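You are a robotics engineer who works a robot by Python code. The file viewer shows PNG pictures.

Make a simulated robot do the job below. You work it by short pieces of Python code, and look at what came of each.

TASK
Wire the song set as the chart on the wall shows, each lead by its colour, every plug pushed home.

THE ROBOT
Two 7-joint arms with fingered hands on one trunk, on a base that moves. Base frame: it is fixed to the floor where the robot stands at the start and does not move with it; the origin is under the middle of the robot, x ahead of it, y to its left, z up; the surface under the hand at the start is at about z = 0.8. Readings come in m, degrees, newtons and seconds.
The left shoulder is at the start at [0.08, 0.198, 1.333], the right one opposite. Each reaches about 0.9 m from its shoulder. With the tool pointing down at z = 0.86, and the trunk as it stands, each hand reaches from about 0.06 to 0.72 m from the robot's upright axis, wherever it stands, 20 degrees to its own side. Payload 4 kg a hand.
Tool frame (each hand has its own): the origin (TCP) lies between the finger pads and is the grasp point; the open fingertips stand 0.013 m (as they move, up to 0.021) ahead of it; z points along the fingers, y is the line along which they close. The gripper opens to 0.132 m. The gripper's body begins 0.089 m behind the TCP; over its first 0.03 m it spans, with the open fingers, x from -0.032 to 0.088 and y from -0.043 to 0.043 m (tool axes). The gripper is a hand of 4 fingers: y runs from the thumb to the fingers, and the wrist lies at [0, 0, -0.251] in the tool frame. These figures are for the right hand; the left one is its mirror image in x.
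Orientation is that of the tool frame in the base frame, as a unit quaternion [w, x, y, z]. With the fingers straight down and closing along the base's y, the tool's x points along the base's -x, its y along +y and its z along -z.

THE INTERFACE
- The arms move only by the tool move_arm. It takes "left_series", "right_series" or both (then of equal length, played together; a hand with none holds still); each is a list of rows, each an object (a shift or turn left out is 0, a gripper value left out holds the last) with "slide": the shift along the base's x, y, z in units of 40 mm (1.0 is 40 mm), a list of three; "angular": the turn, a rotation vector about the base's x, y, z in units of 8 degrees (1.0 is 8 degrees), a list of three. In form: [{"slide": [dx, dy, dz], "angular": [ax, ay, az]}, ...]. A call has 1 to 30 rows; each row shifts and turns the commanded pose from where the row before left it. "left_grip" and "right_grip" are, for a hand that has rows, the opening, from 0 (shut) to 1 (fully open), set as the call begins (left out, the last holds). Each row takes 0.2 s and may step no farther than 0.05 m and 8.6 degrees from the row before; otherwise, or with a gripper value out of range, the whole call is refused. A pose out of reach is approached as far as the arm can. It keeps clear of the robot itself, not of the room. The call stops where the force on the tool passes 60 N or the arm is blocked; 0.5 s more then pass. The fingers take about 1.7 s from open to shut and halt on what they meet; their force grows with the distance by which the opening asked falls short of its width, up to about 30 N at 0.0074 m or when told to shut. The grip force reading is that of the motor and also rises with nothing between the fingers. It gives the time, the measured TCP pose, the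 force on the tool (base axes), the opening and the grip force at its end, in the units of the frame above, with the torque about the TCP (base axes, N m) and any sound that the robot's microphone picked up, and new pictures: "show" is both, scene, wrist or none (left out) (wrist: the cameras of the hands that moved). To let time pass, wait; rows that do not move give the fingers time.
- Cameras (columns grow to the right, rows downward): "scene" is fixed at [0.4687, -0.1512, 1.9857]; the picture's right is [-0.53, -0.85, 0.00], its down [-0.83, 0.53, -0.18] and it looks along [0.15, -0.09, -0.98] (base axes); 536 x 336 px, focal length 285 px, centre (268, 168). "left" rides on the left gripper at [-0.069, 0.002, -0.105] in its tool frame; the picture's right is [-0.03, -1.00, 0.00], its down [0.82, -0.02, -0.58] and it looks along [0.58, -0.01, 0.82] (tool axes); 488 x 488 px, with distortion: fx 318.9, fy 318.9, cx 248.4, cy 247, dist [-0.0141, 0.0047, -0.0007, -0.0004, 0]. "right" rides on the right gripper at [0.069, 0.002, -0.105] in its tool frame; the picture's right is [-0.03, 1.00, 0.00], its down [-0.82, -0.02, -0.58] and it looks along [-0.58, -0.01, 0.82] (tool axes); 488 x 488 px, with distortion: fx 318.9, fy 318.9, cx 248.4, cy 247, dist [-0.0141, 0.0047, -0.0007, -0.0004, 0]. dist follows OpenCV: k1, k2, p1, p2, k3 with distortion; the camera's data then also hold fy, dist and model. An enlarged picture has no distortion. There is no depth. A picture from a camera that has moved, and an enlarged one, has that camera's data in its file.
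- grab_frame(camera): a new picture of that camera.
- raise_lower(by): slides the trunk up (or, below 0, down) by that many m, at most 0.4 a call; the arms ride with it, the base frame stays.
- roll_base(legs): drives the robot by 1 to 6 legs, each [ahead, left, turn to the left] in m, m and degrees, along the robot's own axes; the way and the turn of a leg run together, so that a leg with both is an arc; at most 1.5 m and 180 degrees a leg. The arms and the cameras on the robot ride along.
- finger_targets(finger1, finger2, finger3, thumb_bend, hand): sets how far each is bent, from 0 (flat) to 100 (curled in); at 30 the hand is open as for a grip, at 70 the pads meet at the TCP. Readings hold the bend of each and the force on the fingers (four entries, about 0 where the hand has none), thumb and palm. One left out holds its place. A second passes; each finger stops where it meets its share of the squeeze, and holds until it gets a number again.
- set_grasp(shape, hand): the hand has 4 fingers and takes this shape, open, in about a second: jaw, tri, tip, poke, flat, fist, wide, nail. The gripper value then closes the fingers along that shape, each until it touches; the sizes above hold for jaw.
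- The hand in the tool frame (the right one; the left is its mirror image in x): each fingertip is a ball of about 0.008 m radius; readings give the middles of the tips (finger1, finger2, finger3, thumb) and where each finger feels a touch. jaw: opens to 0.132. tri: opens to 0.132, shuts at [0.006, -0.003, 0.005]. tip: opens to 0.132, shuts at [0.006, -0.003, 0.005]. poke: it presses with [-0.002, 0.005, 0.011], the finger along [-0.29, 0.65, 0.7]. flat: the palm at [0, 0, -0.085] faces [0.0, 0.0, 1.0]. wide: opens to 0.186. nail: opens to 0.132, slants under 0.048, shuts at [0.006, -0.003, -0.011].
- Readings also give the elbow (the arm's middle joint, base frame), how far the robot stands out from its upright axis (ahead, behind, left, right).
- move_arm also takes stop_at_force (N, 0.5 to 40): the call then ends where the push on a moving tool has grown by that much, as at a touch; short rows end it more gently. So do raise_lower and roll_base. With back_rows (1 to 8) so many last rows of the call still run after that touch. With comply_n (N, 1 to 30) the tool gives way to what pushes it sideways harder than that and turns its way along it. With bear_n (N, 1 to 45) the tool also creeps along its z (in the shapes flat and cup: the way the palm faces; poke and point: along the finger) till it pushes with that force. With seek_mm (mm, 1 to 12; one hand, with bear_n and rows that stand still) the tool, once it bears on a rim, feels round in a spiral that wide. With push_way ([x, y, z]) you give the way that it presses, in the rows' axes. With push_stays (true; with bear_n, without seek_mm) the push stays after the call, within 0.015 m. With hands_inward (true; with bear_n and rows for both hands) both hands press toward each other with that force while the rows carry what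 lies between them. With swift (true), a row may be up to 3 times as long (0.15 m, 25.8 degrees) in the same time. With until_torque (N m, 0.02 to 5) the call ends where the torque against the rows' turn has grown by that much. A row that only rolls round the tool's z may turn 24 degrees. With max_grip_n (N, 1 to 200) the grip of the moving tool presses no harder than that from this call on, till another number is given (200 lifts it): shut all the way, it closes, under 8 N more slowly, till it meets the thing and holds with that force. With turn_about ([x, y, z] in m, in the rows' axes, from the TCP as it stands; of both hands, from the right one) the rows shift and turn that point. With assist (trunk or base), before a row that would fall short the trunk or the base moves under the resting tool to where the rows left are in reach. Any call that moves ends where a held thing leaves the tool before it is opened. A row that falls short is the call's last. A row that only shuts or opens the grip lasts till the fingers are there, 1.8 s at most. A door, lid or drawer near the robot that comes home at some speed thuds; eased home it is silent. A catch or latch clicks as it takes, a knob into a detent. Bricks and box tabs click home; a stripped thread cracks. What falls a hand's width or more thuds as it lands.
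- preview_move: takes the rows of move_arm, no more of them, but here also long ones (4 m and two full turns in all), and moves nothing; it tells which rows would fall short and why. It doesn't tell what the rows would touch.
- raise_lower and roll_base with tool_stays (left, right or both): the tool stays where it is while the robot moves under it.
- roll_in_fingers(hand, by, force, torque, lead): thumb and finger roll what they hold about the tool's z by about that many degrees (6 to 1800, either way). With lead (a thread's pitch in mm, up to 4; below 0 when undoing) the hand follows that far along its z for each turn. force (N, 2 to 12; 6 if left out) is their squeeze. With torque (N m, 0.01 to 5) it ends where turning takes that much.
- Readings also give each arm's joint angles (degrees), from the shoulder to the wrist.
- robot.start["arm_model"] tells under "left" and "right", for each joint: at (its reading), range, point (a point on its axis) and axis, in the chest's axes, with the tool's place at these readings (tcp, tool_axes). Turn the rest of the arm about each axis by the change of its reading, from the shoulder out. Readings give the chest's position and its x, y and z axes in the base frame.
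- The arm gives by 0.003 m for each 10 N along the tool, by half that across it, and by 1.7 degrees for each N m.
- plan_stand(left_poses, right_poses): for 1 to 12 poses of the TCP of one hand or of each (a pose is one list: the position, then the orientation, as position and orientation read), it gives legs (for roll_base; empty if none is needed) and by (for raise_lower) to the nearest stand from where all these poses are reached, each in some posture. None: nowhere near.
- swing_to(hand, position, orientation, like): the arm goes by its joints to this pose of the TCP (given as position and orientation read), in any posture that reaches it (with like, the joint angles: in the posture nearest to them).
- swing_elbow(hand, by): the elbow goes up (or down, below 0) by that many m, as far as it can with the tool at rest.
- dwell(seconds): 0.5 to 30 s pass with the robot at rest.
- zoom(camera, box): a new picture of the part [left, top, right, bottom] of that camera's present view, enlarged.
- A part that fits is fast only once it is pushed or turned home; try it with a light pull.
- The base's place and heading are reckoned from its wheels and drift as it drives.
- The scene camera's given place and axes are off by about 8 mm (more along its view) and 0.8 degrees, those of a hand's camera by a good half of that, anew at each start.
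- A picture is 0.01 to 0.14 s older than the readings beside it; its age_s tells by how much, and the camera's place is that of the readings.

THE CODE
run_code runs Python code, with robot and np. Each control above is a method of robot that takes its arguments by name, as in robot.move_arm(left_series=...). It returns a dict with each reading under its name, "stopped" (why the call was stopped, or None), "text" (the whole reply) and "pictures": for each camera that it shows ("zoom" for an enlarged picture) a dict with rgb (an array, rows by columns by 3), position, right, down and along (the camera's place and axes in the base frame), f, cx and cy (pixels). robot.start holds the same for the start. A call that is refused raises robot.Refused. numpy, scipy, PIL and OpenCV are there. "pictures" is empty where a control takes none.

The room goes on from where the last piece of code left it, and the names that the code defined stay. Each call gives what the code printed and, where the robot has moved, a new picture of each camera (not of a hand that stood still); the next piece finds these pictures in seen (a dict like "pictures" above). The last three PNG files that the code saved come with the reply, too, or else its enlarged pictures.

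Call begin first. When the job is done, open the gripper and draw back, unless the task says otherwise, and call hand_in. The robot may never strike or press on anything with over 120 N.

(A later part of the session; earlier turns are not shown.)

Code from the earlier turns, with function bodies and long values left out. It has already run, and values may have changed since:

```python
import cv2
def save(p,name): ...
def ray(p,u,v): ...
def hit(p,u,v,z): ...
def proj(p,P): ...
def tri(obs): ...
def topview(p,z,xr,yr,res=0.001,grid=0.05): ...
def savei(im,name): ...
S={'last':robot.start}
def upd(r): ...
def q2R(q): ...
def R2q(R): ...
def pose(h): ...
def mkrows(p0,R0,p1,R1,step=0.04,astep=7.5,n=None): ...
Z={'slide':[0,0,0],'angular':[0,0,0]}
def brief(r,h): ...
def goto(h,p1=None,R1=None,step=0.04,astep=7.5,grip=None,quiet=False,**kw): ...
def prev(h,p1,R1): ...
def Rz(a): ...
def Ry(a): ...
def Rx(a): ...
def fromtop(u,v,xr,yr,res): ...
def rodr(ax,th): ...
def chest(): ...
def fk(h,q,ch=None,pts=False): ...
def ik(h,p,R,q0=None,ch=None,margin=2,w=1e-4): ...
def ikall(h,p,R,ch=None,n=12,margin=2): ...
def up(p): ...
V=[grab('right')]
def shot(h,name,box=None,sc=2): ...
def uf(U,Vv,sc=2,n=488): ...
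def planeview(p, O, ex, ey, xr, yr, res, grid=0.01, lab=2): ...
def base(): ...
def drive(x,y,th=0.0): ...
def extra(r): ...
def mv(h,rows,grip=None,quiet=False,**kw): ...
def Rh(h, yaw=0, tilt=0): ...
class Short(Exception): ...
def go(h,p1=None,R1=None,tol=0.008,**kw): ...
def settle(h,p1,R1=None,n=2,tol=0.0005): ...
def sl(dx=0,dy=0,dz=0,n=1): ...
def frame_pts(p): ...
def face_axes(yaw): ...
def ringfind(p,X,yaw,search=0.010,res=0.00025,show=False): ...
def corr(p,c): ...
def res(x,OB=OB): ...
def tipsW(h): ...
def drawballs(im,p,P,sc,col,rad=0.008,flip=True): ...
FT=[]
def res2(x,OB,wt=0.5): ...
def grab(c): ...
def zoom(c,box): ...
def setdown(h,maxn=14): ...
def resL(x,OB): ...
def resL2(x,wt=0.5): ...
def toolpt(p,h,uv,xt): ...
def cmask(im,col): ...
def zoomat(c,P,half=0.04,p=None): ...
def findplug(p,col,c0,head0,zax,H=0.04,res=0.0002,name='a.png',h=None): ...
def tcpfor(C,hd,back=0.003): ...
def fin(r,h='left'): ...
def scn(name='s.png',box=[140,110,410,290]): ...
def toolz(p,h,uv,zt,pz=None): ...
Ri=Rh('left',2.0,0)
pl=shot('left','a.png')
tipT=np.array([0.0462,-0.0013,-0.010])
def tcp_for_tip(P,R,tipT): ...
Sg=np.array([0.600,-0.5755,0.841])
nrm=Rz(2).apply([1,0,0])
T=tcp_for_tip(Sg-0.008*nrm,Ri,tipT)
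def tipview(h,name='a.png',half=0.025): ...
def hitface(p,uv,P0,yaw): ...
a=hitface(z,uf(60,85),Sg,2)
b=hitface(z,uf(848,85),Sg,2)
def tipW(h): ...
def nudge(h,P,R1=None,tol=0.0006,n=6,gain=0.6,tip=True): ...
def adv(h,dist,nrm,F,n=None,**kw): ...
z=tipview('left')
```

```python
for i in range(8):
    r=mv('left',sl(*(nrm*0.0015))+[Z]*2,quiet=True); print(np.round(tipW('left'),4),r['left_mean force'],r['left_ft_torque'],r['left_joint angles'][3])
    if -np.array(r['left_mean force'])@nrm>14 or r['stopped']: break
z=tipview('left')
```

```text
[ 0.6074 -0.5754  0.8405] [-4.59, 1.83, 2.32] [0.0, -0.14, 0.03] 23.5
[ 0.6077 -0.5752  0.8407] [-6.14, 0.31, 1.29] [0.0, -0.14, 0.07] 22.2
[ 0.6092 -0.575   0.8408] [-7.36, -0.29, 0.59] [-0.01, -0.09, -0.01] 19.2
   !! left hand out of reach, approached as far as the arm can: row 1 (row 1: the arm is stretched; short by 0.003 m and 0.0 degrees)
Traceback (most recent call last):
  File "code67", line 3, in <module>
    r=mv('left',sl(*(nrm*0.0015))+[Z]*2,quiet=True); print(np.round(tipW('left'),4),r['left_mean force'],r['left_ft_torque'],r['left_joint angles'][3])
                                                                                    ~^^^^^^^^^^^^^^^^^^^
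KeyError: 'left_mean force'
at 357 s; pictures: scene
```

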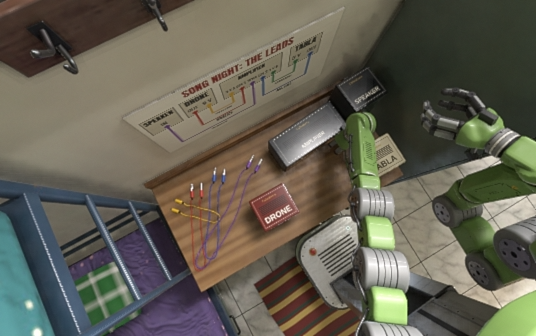

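```python
brief(S['last'],'left'); print(tipW('left'))
r=mv('left',sl(*(-nrm*0.012),n=6)+[Z]*2); print(tipW('left'))
r=upd(robot.raise_lower(by=-0.06,tool_stays='left')); extra(r); brief(r,'left'); brief(r,'right'); print(r['chest position'])
Sg=np.array([0.6035,-0.5752,0.8407])
nudge('left',Sg-0.001*nrm,Ri)
z=tipview('left')
```

```text
left pos [ 0.5631 -0.5779  0.8305] F [-8.3, -0.5, 0.2] T [0.01, -0.11, -0.06] w 0.0025 gf 30.0 J [-38.9, 63.6, -10.9, 19.2, 155.1, 85.2, 105.9] stopped: None
[ 0.60917395 -0.57512362  0.84077682]
  left pos [ 0.5522 -0.577   0.8316] F [0.4, 0.3, 0.5] T [0.02, -0.02, -0.02] w 0.0025 gf 30.6 J [-39.6, 52.5, -5.8, 34.2, 150.5, 96.7, 102.0] stopped: None
[ 0.5982683  -0.57413144  0.8418768 ]
  left pos [ 0.5519 -0.5767  0.8321] F [-0.7, 0.3, -0.4] T [0.0, 0.03, -0.01] w 0.0025 gf 30.1 J [-39.6, 46.8, -0.5, 48.2, 141.5, 115.4, 92.9] stopped: None
  right pos [ 0.4789 -0.6417  1.2751] F [-0.2, -0.4, 0.2] T [0.01, -0.02, -0.01] w 0.0383 gf 0.1 J [13.7, -23.4, 84.9, 114.2, 126.8, 155.4, 22.4] stopped: None
[0.0272, -0.4093, 1.3022]
  nudged [ 0.6022 -0.5749  0.8405] err [-0.3  0.3 -0.2] ang 0.31 n 3 F [-1.4, 0.0, 1.2]
at 364 s; pictures: scene, right, left, a.png
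```

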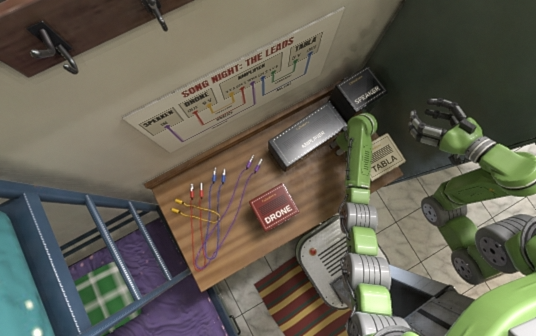

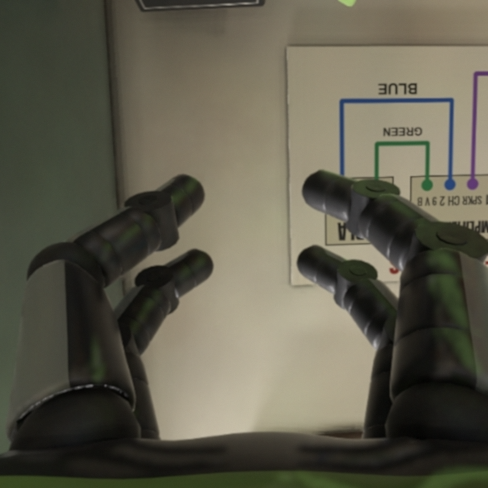

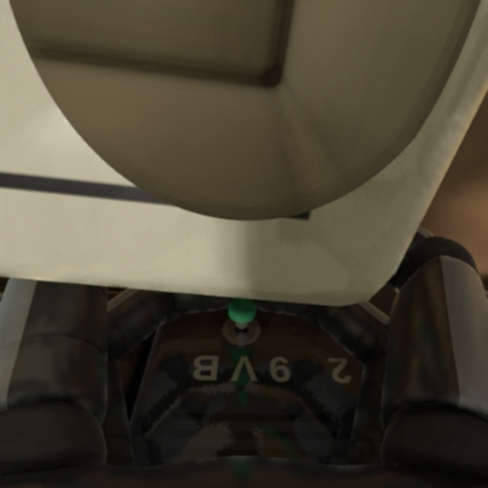

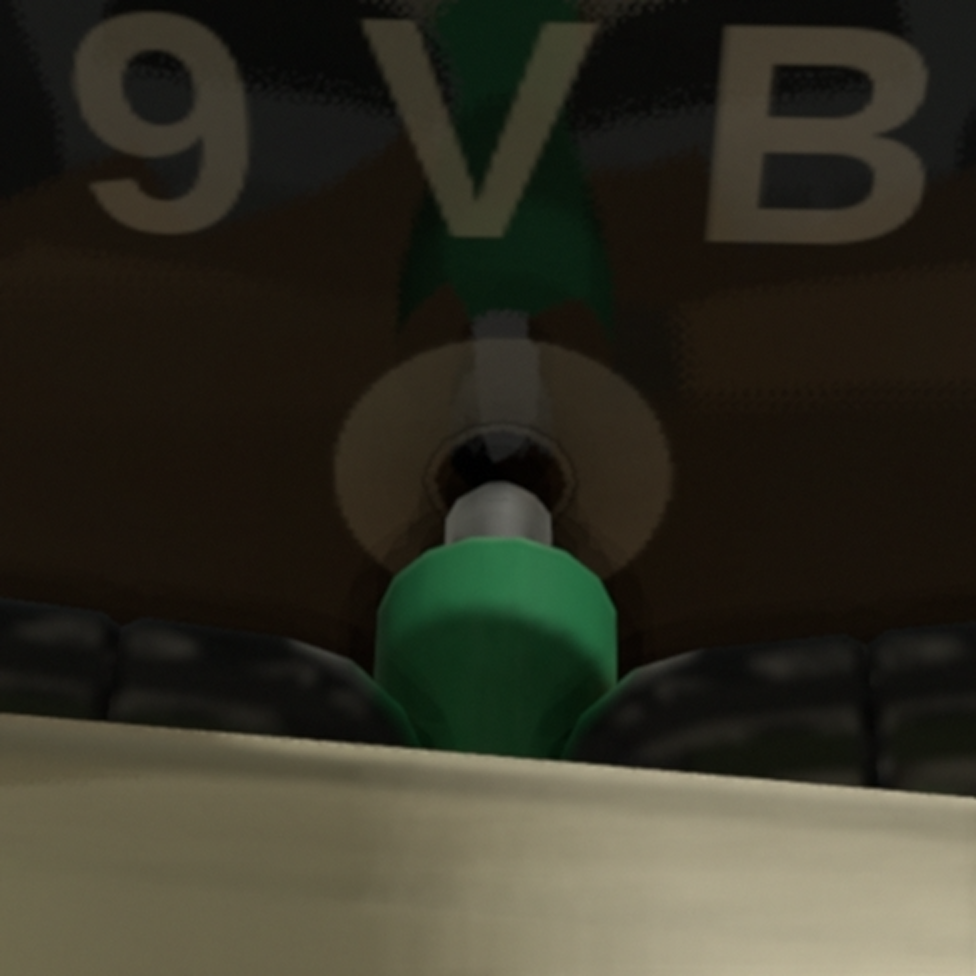

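```python
def push(h,nrm,maxF=14,maxd=0.03,step=0.0015,yield_=True):
    p0=tipW(h); r=S['last']
    for i in range(int(maxd/step)):
        d=nrm*step
        F=np.array(r.get(h+'_mean force',[0,0,0])) if i>0 else np.zeros(3)
        lat=F-(F@nrm)*nrm
        if yield_ and np.linalg.norm(lat)>1.5: d=d+np.clip(lat*0.00012,-0.0006,0.0006)
        r=mv(h,sl(*d)+[Z]*2,quiet=True)
        if h+'_mean force' not in r: break
        F=np.array(r[h+'_mean force']); e=tipW(h)-p0
        print('  d %.1f lat %.1f z %.1f'%(e@nrm*1000,e@np.cross([0,0,1],nrm)*1000,e[2]*1000),F.tolist(),r[h+'_ft_torque'],r[h+'_grasp_force'])
        if -F@nrm>maxF or r['stopped']: break
    return r
r=push('left',nrm,14)
z=tipview('left')
```

```text
d 1.5 lat -0.4 z 0.2 [-0.45, 0.0, -0.49] [0.02, 0.0, 0.02] 30.4
  d 3.1 lat 0.5 z 0.2 [-1.18, -0.25, -0.03] [-0.02, -0.05, -0.02] 29.7
  d 3.4 lat -0.6 z 0.2 [-3.14, -0.01, -0.04] [-0.03, -0.04, 0.0] 30.2
  d 4.5 lat 0.9 z 0.4 [-3.12, -0.73, 0.79] [-0.02, -0.05, -0.04] 30.3
  d 4.9 lat -0.3 z 0.8 [-4.89, -0.5, 0.92] [0.0, -0.11, 0.02] 30.2
  d 6.2 lat -0.3 z -0.1 [-6.62, 0.71, 1.43] [0.02, -0.12, -0.02] 30.2
  d 6.9 lat 0.7 z 0.3 [-8.45, -0.1, 0.8] [-0.01, -0.12, 0.0] 29.9
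   !! heard: snap
  d 9.7 lat 0.2 z -0.5 [-6.58, -0.26, 0.73] [-0.02, -0.1, -0.02] 29.8
  d 12.2 lat 0.8 z -0.3 [-6.62, -0.52, 1.14] [-0.01, -0.15, 0.01] 30.2
  d 12.2 lat 0.8 z -0.3 [-8.55, -0.46, 0.4] [-0.01, -0.13, 0.02] 29.9
  d 12.4 lat 0.6 z -0.3 [-10.98, 0.53, 2.13] [0.0, -0.19, 0.03] 30.0
  d 12.5 lat 0.6 z -0.4 [-13.82, 1.12, 1.6] [-0.01, -0.18, 0.03] 30.5
  d 11.4 lat 0.5 z -0.1 [-16.9, 1.23, 2.55] [-0.04, -0.25, 0.07] 30.2
at 373 s; pictures: scene, right, left, a.png
```

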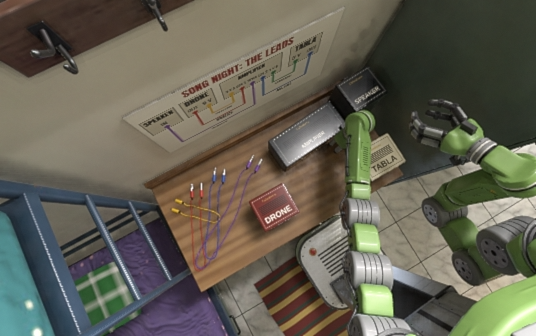

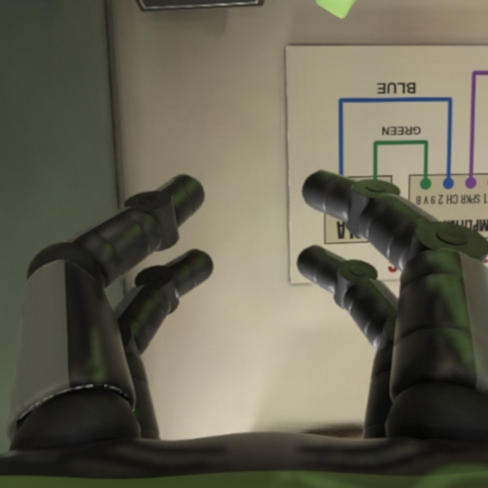

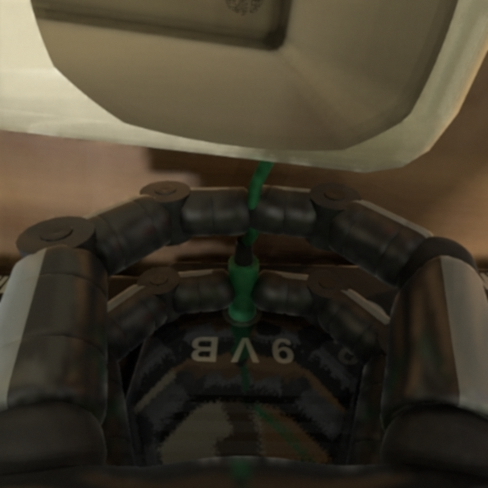

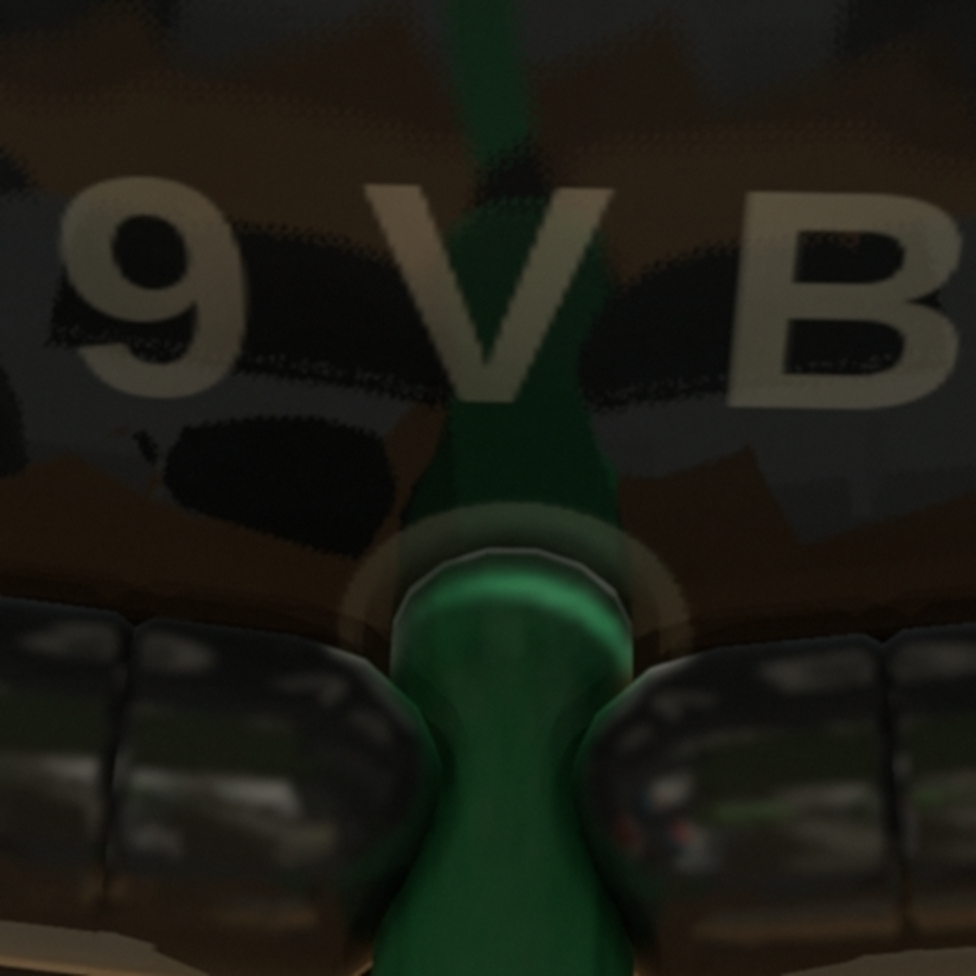

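```python
def relax(h,n=6):
    r=S['last']
    if h+'_mean force' not in r: r=mv(h,[Z]*3,quiet=True)
    for i in range(n):
        F=np.array(r[h+'_mean force'])
        if np.linalg.norm(F)<3: break
        r=mv(h,sl(*np.clip(F*0.0003,-0.004,0.004))+[Z]*2,quiet=True); print('  relax',np.round(tipW(h),4),r[h+'_mean force'])
    return r
def release(h,w=0.024,up_=0.06):
    relax(h)
    r=mv(h,[Z]*5,grip=w/0.132); fin(r,h)
    r=mv(h,sl(dz=0.02,n=4),stop_at_force=4)
    if r['stopped']: raise Short('release')
    r=mv(h,sl(dz=up_-0.02,n=3)+[Z])
release('left',up_=0.07)
pl=shot('left','a.png')
```

```text
relax [ 0.6134 -0.5738  0.8409] [-11.06, -2.14, -1.29]
  relax [ 0.6132 -0.5737  0.8411] [-2.84, -1.92, -0.35]
  relax [ 0.6135 -0.5736  0.8422] [0.0, -2.23, -1.62]
  left pos [ 0.567  -0.5764  0.8319] F [-0.2, 0.6, 0.2] T [-0.02, 0.02, 0.01] w 0.0249 gf 0.0 J [-38.6, 51.3, -2.7, 42.9, 143.8, 111.1, 94.3] stopped: None
   mean [-0.17, -0.65, -0.37] ff [0.1, 0.1, 0.0, 0.0, 0.0, 0.0] tips [[-0.018, 0.0199, -0.0111], [0.0179, 0.0205, -0.012], [0.0177, -0.0202, -0.01], [-0.0171, -0.0213, -0.0106]]
  left pos [ 0.5667 -0.5776  0.8517] F [-0.3, -0.2, 0.0] T [0.01, 0.01, -0.02] w 0.0249 gf 0.1 J [-38.7, 49.9, -0.1, 45.4, 140.9, 116.5, 91.4] stopped: None
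  left pos [ 0.5661 -0.5758  0.9019] F [-0.3, 0.5, -0.1] T [-0.02, -0.02, 0.01] w 0.0249 gf 0.1 J [-38.7, 47.7, 6.2, 49.5, 133.4, 129.2, 83.9] stopped: None
at 381 s; pictures: scene, left, a.png
```

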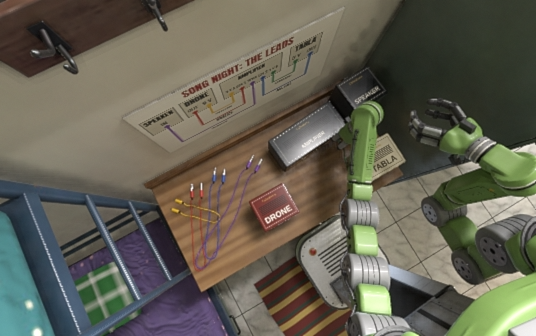

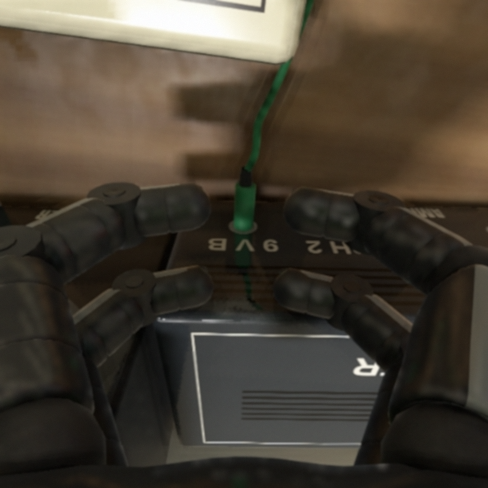

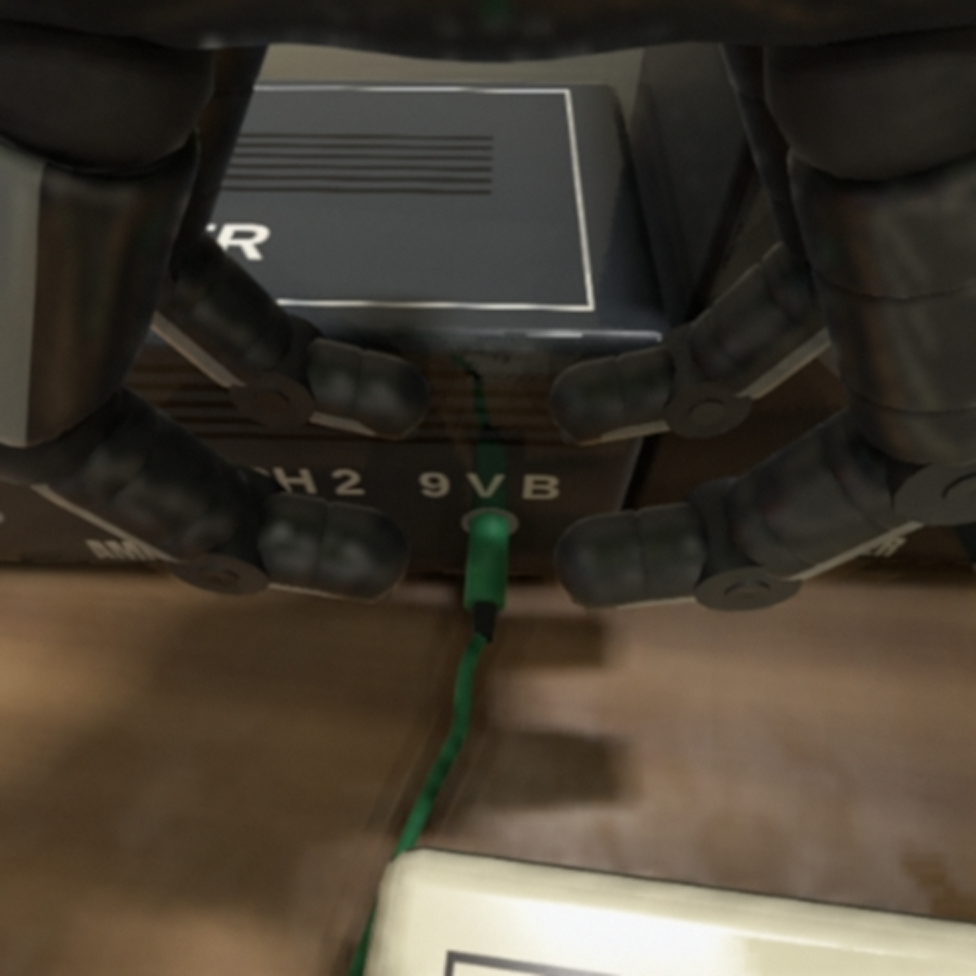

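```python
brief(S['last'],'left'); brief(S['last'],'right')
go('left',[0.55,-0.52,0.96],Rh('left',2,0),step=0.02,tol=0.02)
go('left',[0.47,-0.42,0.97],Rh('left',20,0),step=0.02,tol=0.02)
pl=shot('left','a.png')
savei(topview(pl,0.8065,(0.30,0.64),(-0.62,-0.24),0.0005,0.05),'b.png')
```

```text
  left pos [ 0.5661 -0.5758  0.9019] F [-0.3, 0.5, -0.1] T [-0.02, -0.02, 0.01] w 0.0249 gf 0.1 J [-38.7, 47.7, 6.2, 49.5, 133.4, 129.2, 83.9] stopped: None
  right pos [ 0.4776 -0.6421  1.2749] F [-0.7, 0.1, 0.2] T [0.03, -0.01, 0.0] w 0.0383 gf 0.0 J [13.5, -23.5, 85.1, 114.3, 126.6, 155.4, 22.4] stopped: None
  left pos [ 0.5517 -0.5205  0.9601] F [0.1, 0.5, -0.2] T [0.0, 0.03, 0.02] w 0.0249 gf 0.0 J [-35.0, 31.6, 27.1, 56.4, 114.9, 153.8, 62.0] stopped: None
   err mm [ 1.7 -0.5  0.1] deg 0.39
  left pos [ 0.469  -0.4201  0.97  ] F [-0.6, 0.2, -0.3] T [0.02, 0.0, 0.03] w 0.0249 gf 0.1 J [-30.3, -10.3, 71.5, 57.1, 104.5, 165.0, 64.5] stopped: None
   err mm [-1.  -0.1  0. ] deg 0.39
at 389 s; pictures: scene, left, a.png, b.png
```

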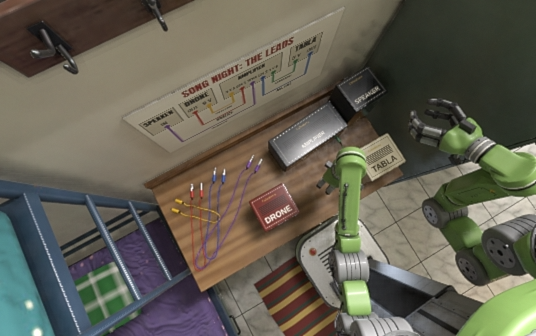

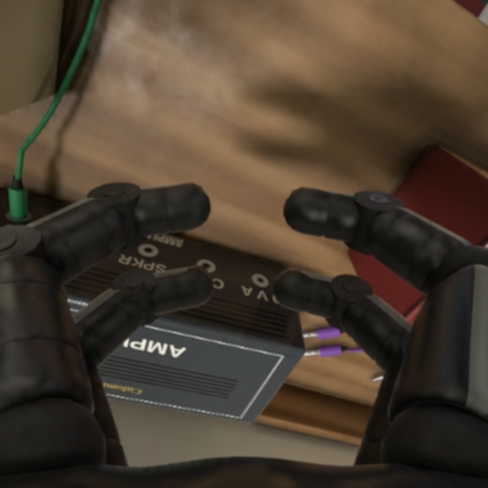

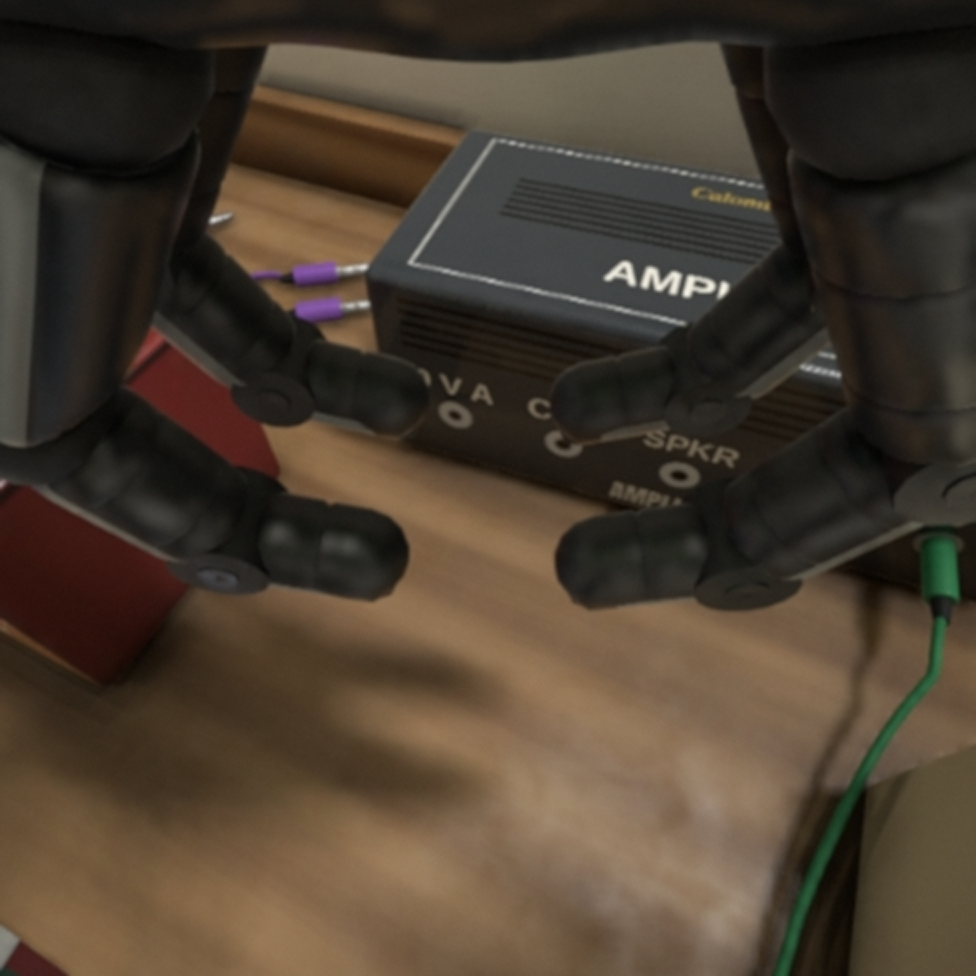

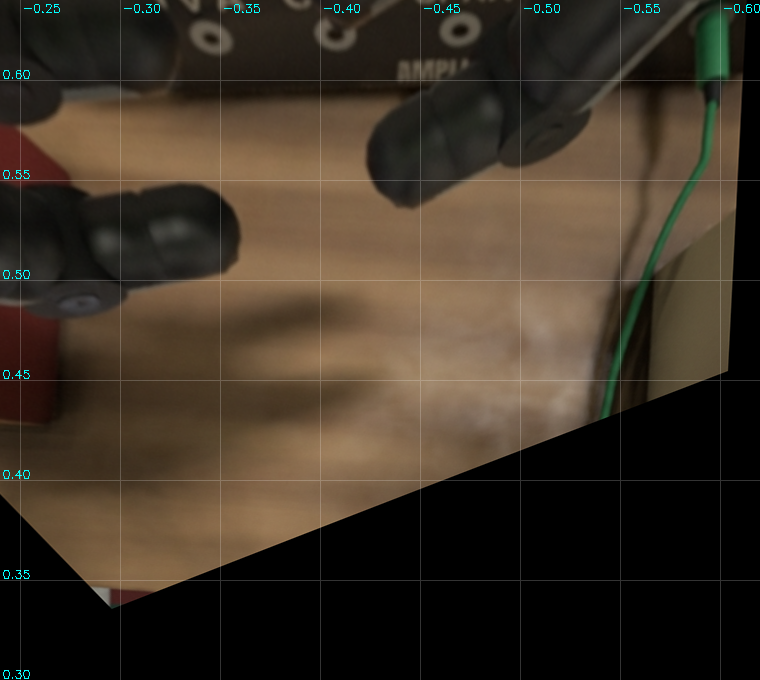

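```python
r=upd(robot.raise_lower(by=0.11)); extra(r); brief(r,'left'); print(r['chest position'])
go('left',[0.50,-0.25,1.05],Rh('left',-60,0),step=0.03,tol=0.02)
go('left',[0.48,-0.22,1.03],Rh('left',-105,0),step=0.03,tol=0.02)
pl=shot('left','a.png')
z=scn('s.png',[270,130,400,240])
```

```text
!! right hand out of reach, approached as far as the arm can: row 1
  left pos [ 0.4708 -0.4207  1.0751] F [0.0, 0.7, 0.5] T [-0.01, 0.0, -0.01] w 0.0249 gf 0.1 J [-30.3, -11.0, 73.9, 55.0, 106.1, 163.2, 66.1] stopped: None
[0.027, -0.4077, 1.426]
  left pos [ 0.4991 -0.2498  1.0513] F [0.2, 0.3, 0.3] T [-0.02, 0.0, -0.01] w 0.0249 gf 0.0 J [-5.8, -24.5, 88.3, 46.3, 124.4, 142.6, -20.1] stopped: None
   err mm [-0.9  0.2  1.3] deg 0.36
  left pos [ 0.4794 -0.2202  1.0302] F [-0.2, -0.8, -0.1] T [0.0, -0.02, 0.03] w 0.0249 gf 0.1 J [-1.5, -31.7, 90.6, 49.8, 126.8, 139.5, -67.5] stopped: None
   err mm [-0.6 -0.2  0.2] deg 0.55
at 401 s; pictures: scene, right, left, a.png, s.png
```

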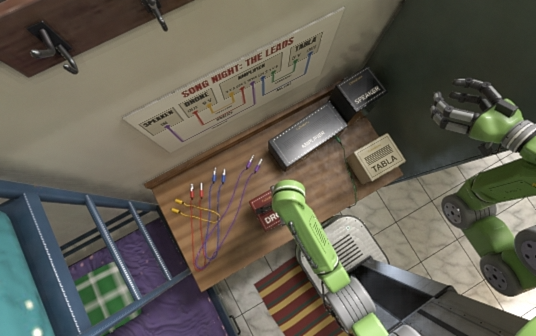

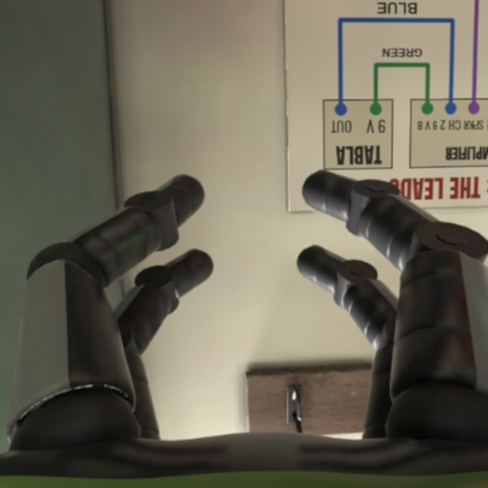

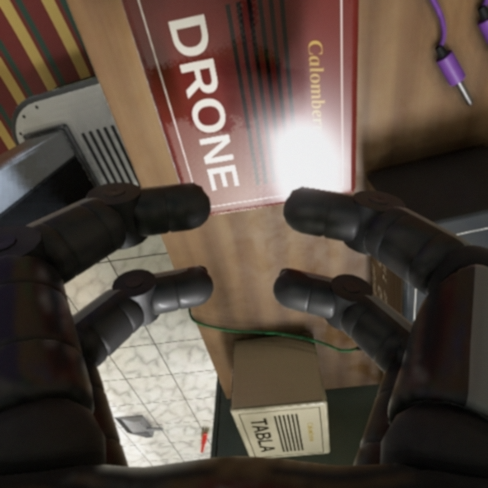

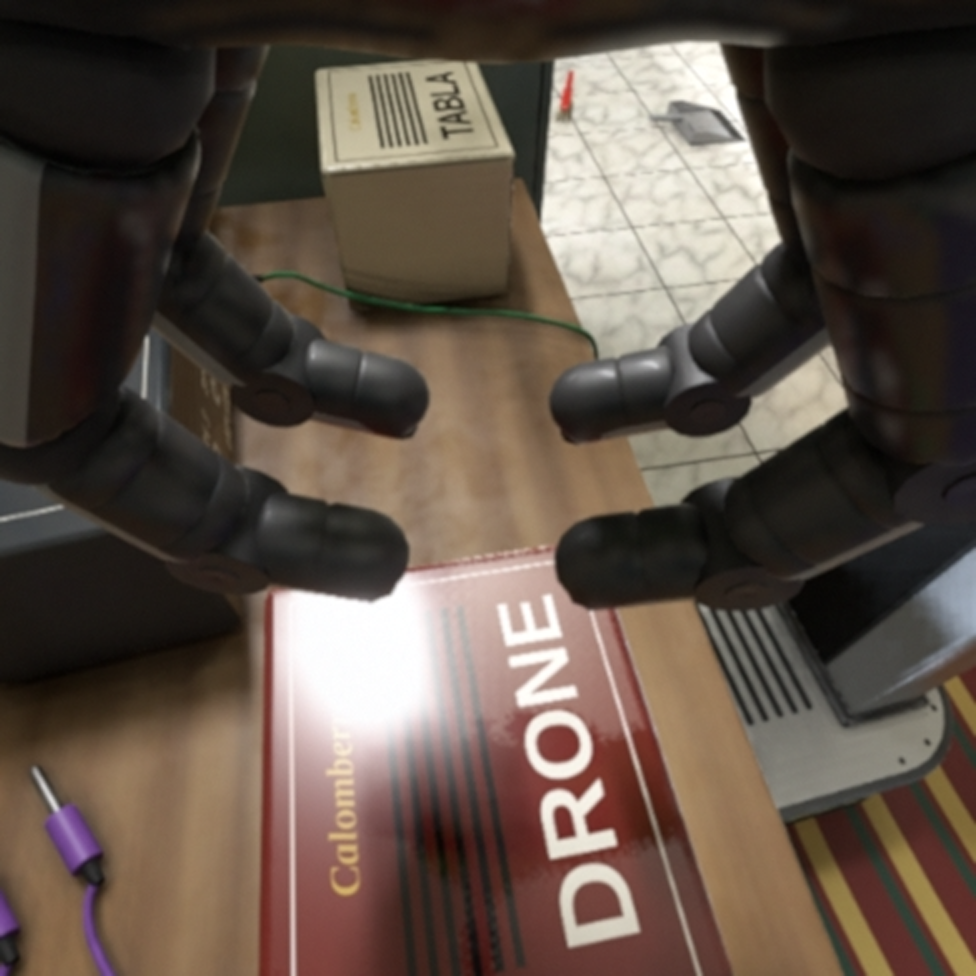

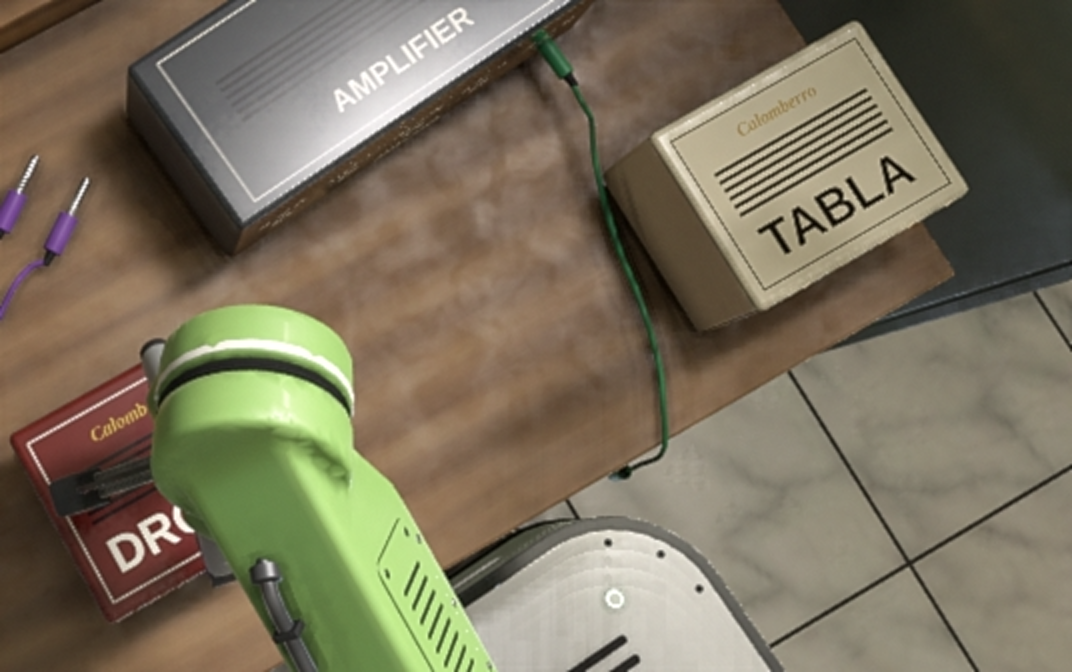

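```python
for i,uvs in ((1,[(345,930),(485,965),(415,975),(510,900)]),(2,[(232,965),(418,945)]),(3,[(455,970),(615,930)])):
    for uv in uvs: print(i,uv,np.round(hit(V[i],*uf(*uv),0.0),3),np.round(hit(V[i],*uf(*uv),0.25),3))
savei(np.hstack([topview(robot.start['pictures']['right'],0.0,(0.0,0.7),(-0.9,0.4),0.002,0.1),topview(FT[0][0] if False else V[0],0.0,(0.0,0.7),(-0.9,0.4),0.002,0.1)]),'a.png')
for bx,by,cz in ((0.10,-0.31,1.33),(0.08,-0.30,1.30)):
    ch=(np.array([bx,by,cz]),np.eye(3))
    for n,p,yw in (('blue',[0.70,-0.07,0.81],-33),('red',[0.70,0.06,0.80],-25),('yel',[0.69,0.125,0.80],35),('CH2',[0.575,-0.52,0.83],2),('dOUT',[0.37,-0.16,0.83],-3),('d9V',[0.38,-0.23,0.83],-3),('high',[0.6,-0.25,0.97],0)):
        q,e,a=ik('left',np.array(p),Rh('left',yw),q0=np.array([0,-10,50,60,130,130,30.]),ch=ch,margin=1); print(bx,n,np.round(q),round(e,4))
```

```text
1 (345, 930) [ 0.605 -0.22   0.   ] [ 0.512 -0.266  0.25 ]
1 (485, 965) [ 0.551 -0.445  0.   ] [ 0.469 -0.443  0.25 ]
1 (415, 975) [ 0.541 -0.337 -0.   ] [ 0.461 -0.358  0.25 ]
1 (510, 900) [ 0.641 -0.489  0.   ] [ 0.54  -0.478  0.25 ]
2 (232, 965) [ 0.58  -0.202  0.   ] [ 0.497 -0.284  0.25 ]
2 (418, 945) [ 0.6   -0.485  0.   ] [ 0.513 -0.505  0.25 ]
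3 (455, 970) [ 0.568 -0.243  0.   ] [ 0.489 -0.25   0.25 ]
3 (615, 930) [ 0.614 -0.495  0.   ] [ 0.525 -0.448  0.25 ]
0.1 blue [  5.  23.  29.  39. 145. 109.  17.] 0.0
0.1 red [ 18.  34.  19.  32. 148. 102.  15.] 0.0
0.1 yel [ 25.  42.  10.  30. 150.  98.  70.] 0.0
0.1 CH2 [-46.  40.  13.  33. 147. 106. 104.] 0.0
0.1 dOUT [-14. -45.  37. 112. 132. 132.  53.] 0.0
0.1 d9V [-30. -39.  38. 107. 130. 135.  67.] 0.0
0.1 high [-18.  -5.  70.  50. 114. 154.  43.] 0.0
0.08 blue [  3.  27.  29.  35. 143. 112.  17.] 0.0
0.08 red [ 17.  38.  18.  31. 147. 105.  15.] 0.0
0.08 yel [ 23.  45.  10.  29. 148. 102.  70.] 0.0
0.08 CH2 [-45.  48.  10.  30. 146. 106. 103.] 0.0
0.08 dOUT [-15. -40.  38. 113. 122. 145.  44.] 0.0
0.08 d9V [-30. -41.  52.  99. 126. 141.  63.] 0.0
0.08 high [-19.   1.  73.  42. 113. 156.  41.] 0.0
at 401 s; pictures: a.png
```

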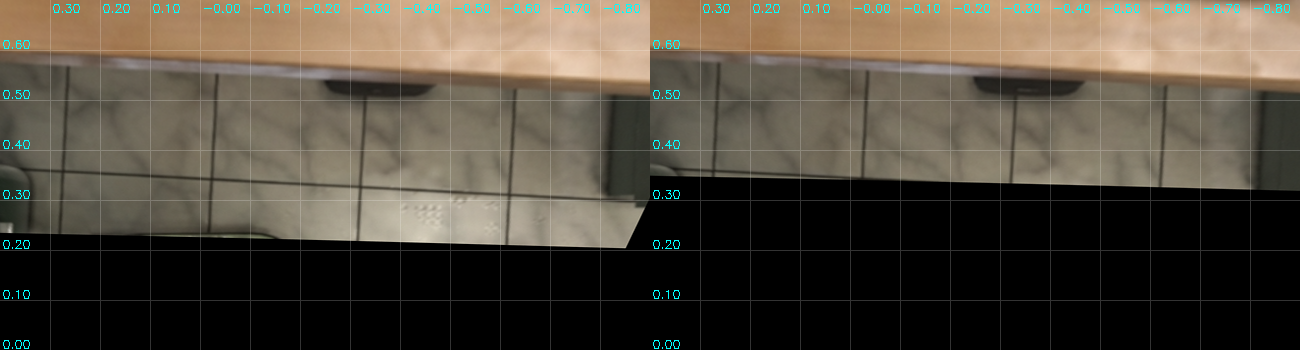

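```python
drive(0.10,-0.31)
print(pose('right')[0],pose('left')[0])
go('right',[0.53,-0.66,1.42],Rh('right',-10,60),tol=0.03)
go('left',[0.62,-0.08,1.0],Rh('left',-33,0),step=0.03,tol=0.02)
r=upd(robot.raise_lower(by=-0.08)); extra(r); brief(r,'left'); brief(r,'right'); print(r['chest position'])
r=upd(robot.set_grasp(shape='jaw',hand='left'))
go('left',[0.67,-0.06,0.90],Rh('left',-33,0),step=0.03,tol=0.02,grip=0.028/0.132)
upd(robot.dwell(seconds=1.0))
pl=shot('left','a.png')
z=zoomat('left',np.array([0.72,-0.07,0.807]),0.07)
savei(topview(z,0.808,(0.66,0.79),(-0.14,0.0),0.00016,0.01),'b.png')
```

```text
base [0.0985, -0.3199, -0.1] None [0.533, 0.275, 0.284, 0.296]
[ 0.5517 -0.5468  1.3814] [ 0.5565 -0.1275  1.0288]
  right pos [ 0.528  -0.6661  1.4207] F [-0.2, 0.1, 0.2] T [0.01, 0.0, 0.01] w 0.0383 gf 0.1 J [39.7, -18.0, 90.0, 103.7, 140.5, 157.5, 19.5] stopped: None
   err mm [-2.  -6.1  0.7] deg 0.3
  left pos [ 0.6198 -0.0781  0.9987] F [-0.3, 0.2, -0.1] T [-0.01, 0.01, -0.03] w 0.0249 gf 0.0 J [5.2, -6.2, 61.9, 52.4, 127.1, 138.5, -0.7] stopped: None
   err mm [-0.2  1.9 -1.3] deg 0.38
  left pos [ 0.6188 -0.0799  0.9196] F [-1.0, -0.4, -0.8] T [0.02, 0.0, 0.01] w 0.0249 gf 0.1 J [5.2, -5.9, 60.3, 53.8, 126.9, 138.7, -1.0] stopped: None
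  right pos [ 0.5285 -0.6637  1.3422] F [0.0, 0.5, 0.3] T [0.01, 0.02, -0.04] w 0.0383 gf 0.1 J [39.5, -18.1, 89.2, 104.8, 140.2, 157.6, 19.4] stopped: None
[0.0987, -0.3147, 1.3467]
  left pos [ 0.6717 -0.0603  0.8998] F [-0.4, 1.0, 0.1] T [0.02, 0.0, 0.01] w 0.0457 gf 0.1 J [7.0, 9.7, 46.9, 46.4, 133.9, 128.9, 3.7] stopped: None
   err mm [ 1.7 -0.3 -0.2] deg 0.29
at 420 s; pictures: scene, right, left, a.png, b.png
```

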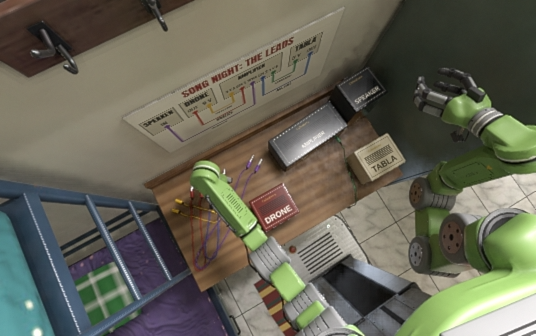

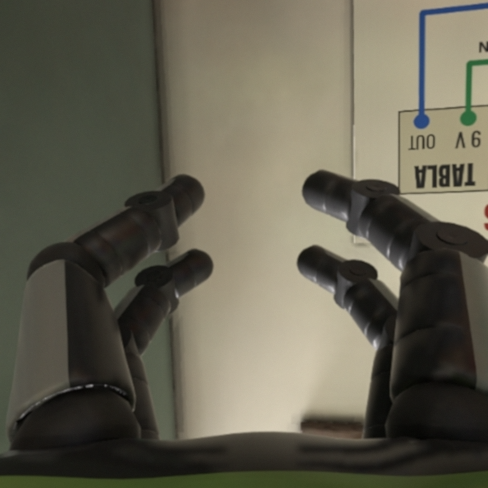

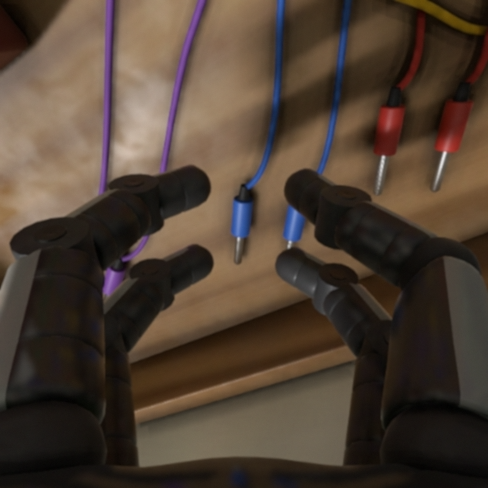

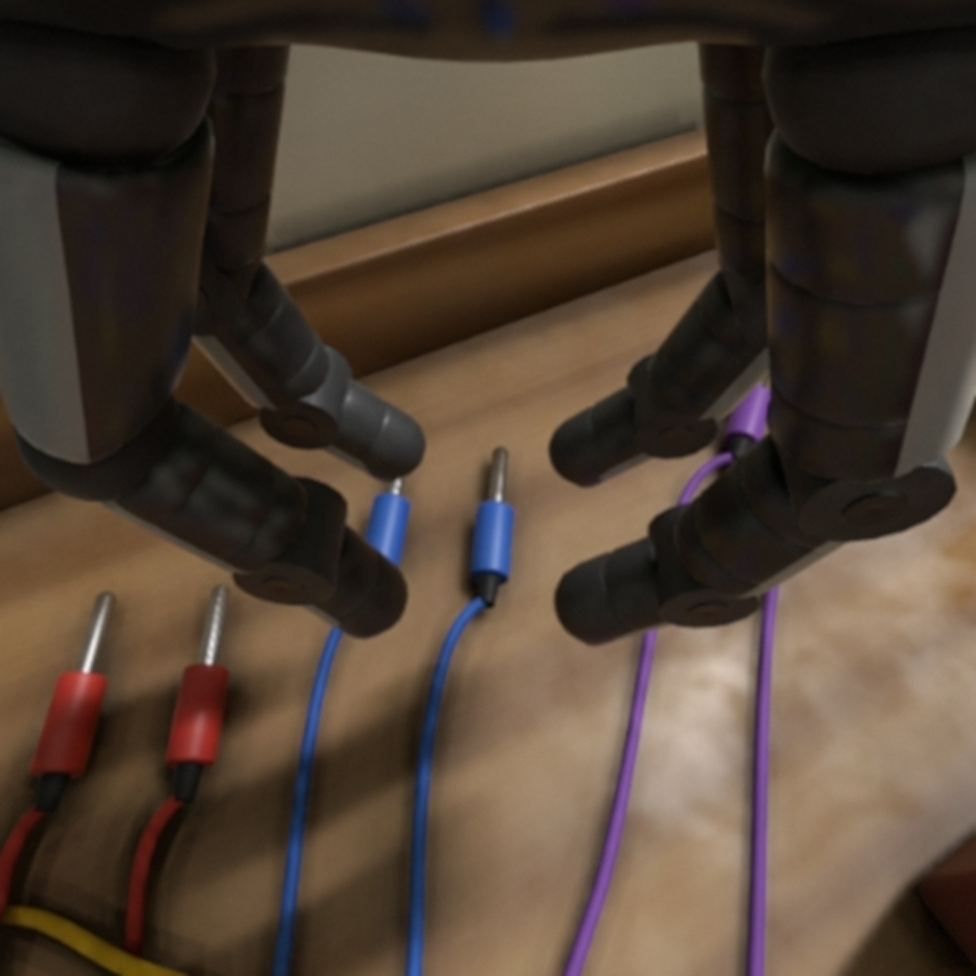

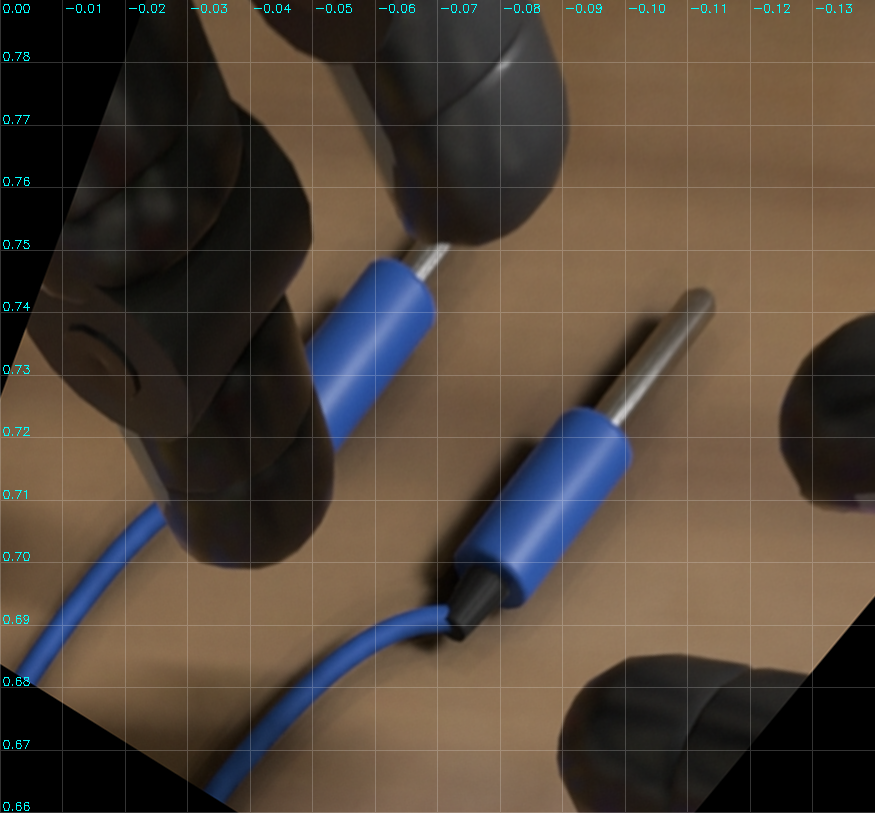

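```python
go('left',[0.66,0.09,0.91],Rh('left',-25,0),step=0.03,tol=0.02,grip=0.06/0.132)
upd(robot.dwell(seconds=0.6))
z=zoomat('left',np.array([0.70,0.08,0.807]),0.09)
savei(topview(z,0.807,(0.62,0.79),(0.0,0.19),0.0002,0.01),'b.png')
C,hd=findplug(z,'red',[0.725,0.06],-25,0.808)
```

```text
left pos [0.6574 0.0905 0.9095] F [-0.2, 0.2, 0.0] T [0.0, 0.02, -0.01] w 0.0597 gf 0.1 J [23.8, 17.4, 43.2, 41.2, 135.1, 127.2, -3.5] stopped: None
   err mm [-2.6  0.5 -0.5] deg 0.45
plug centre [0.7231 0.0542 0.808 ] heading -28.4 len 30.4 width 13.1
at 427 s; pictures: scene, left, b.png, a.png
```

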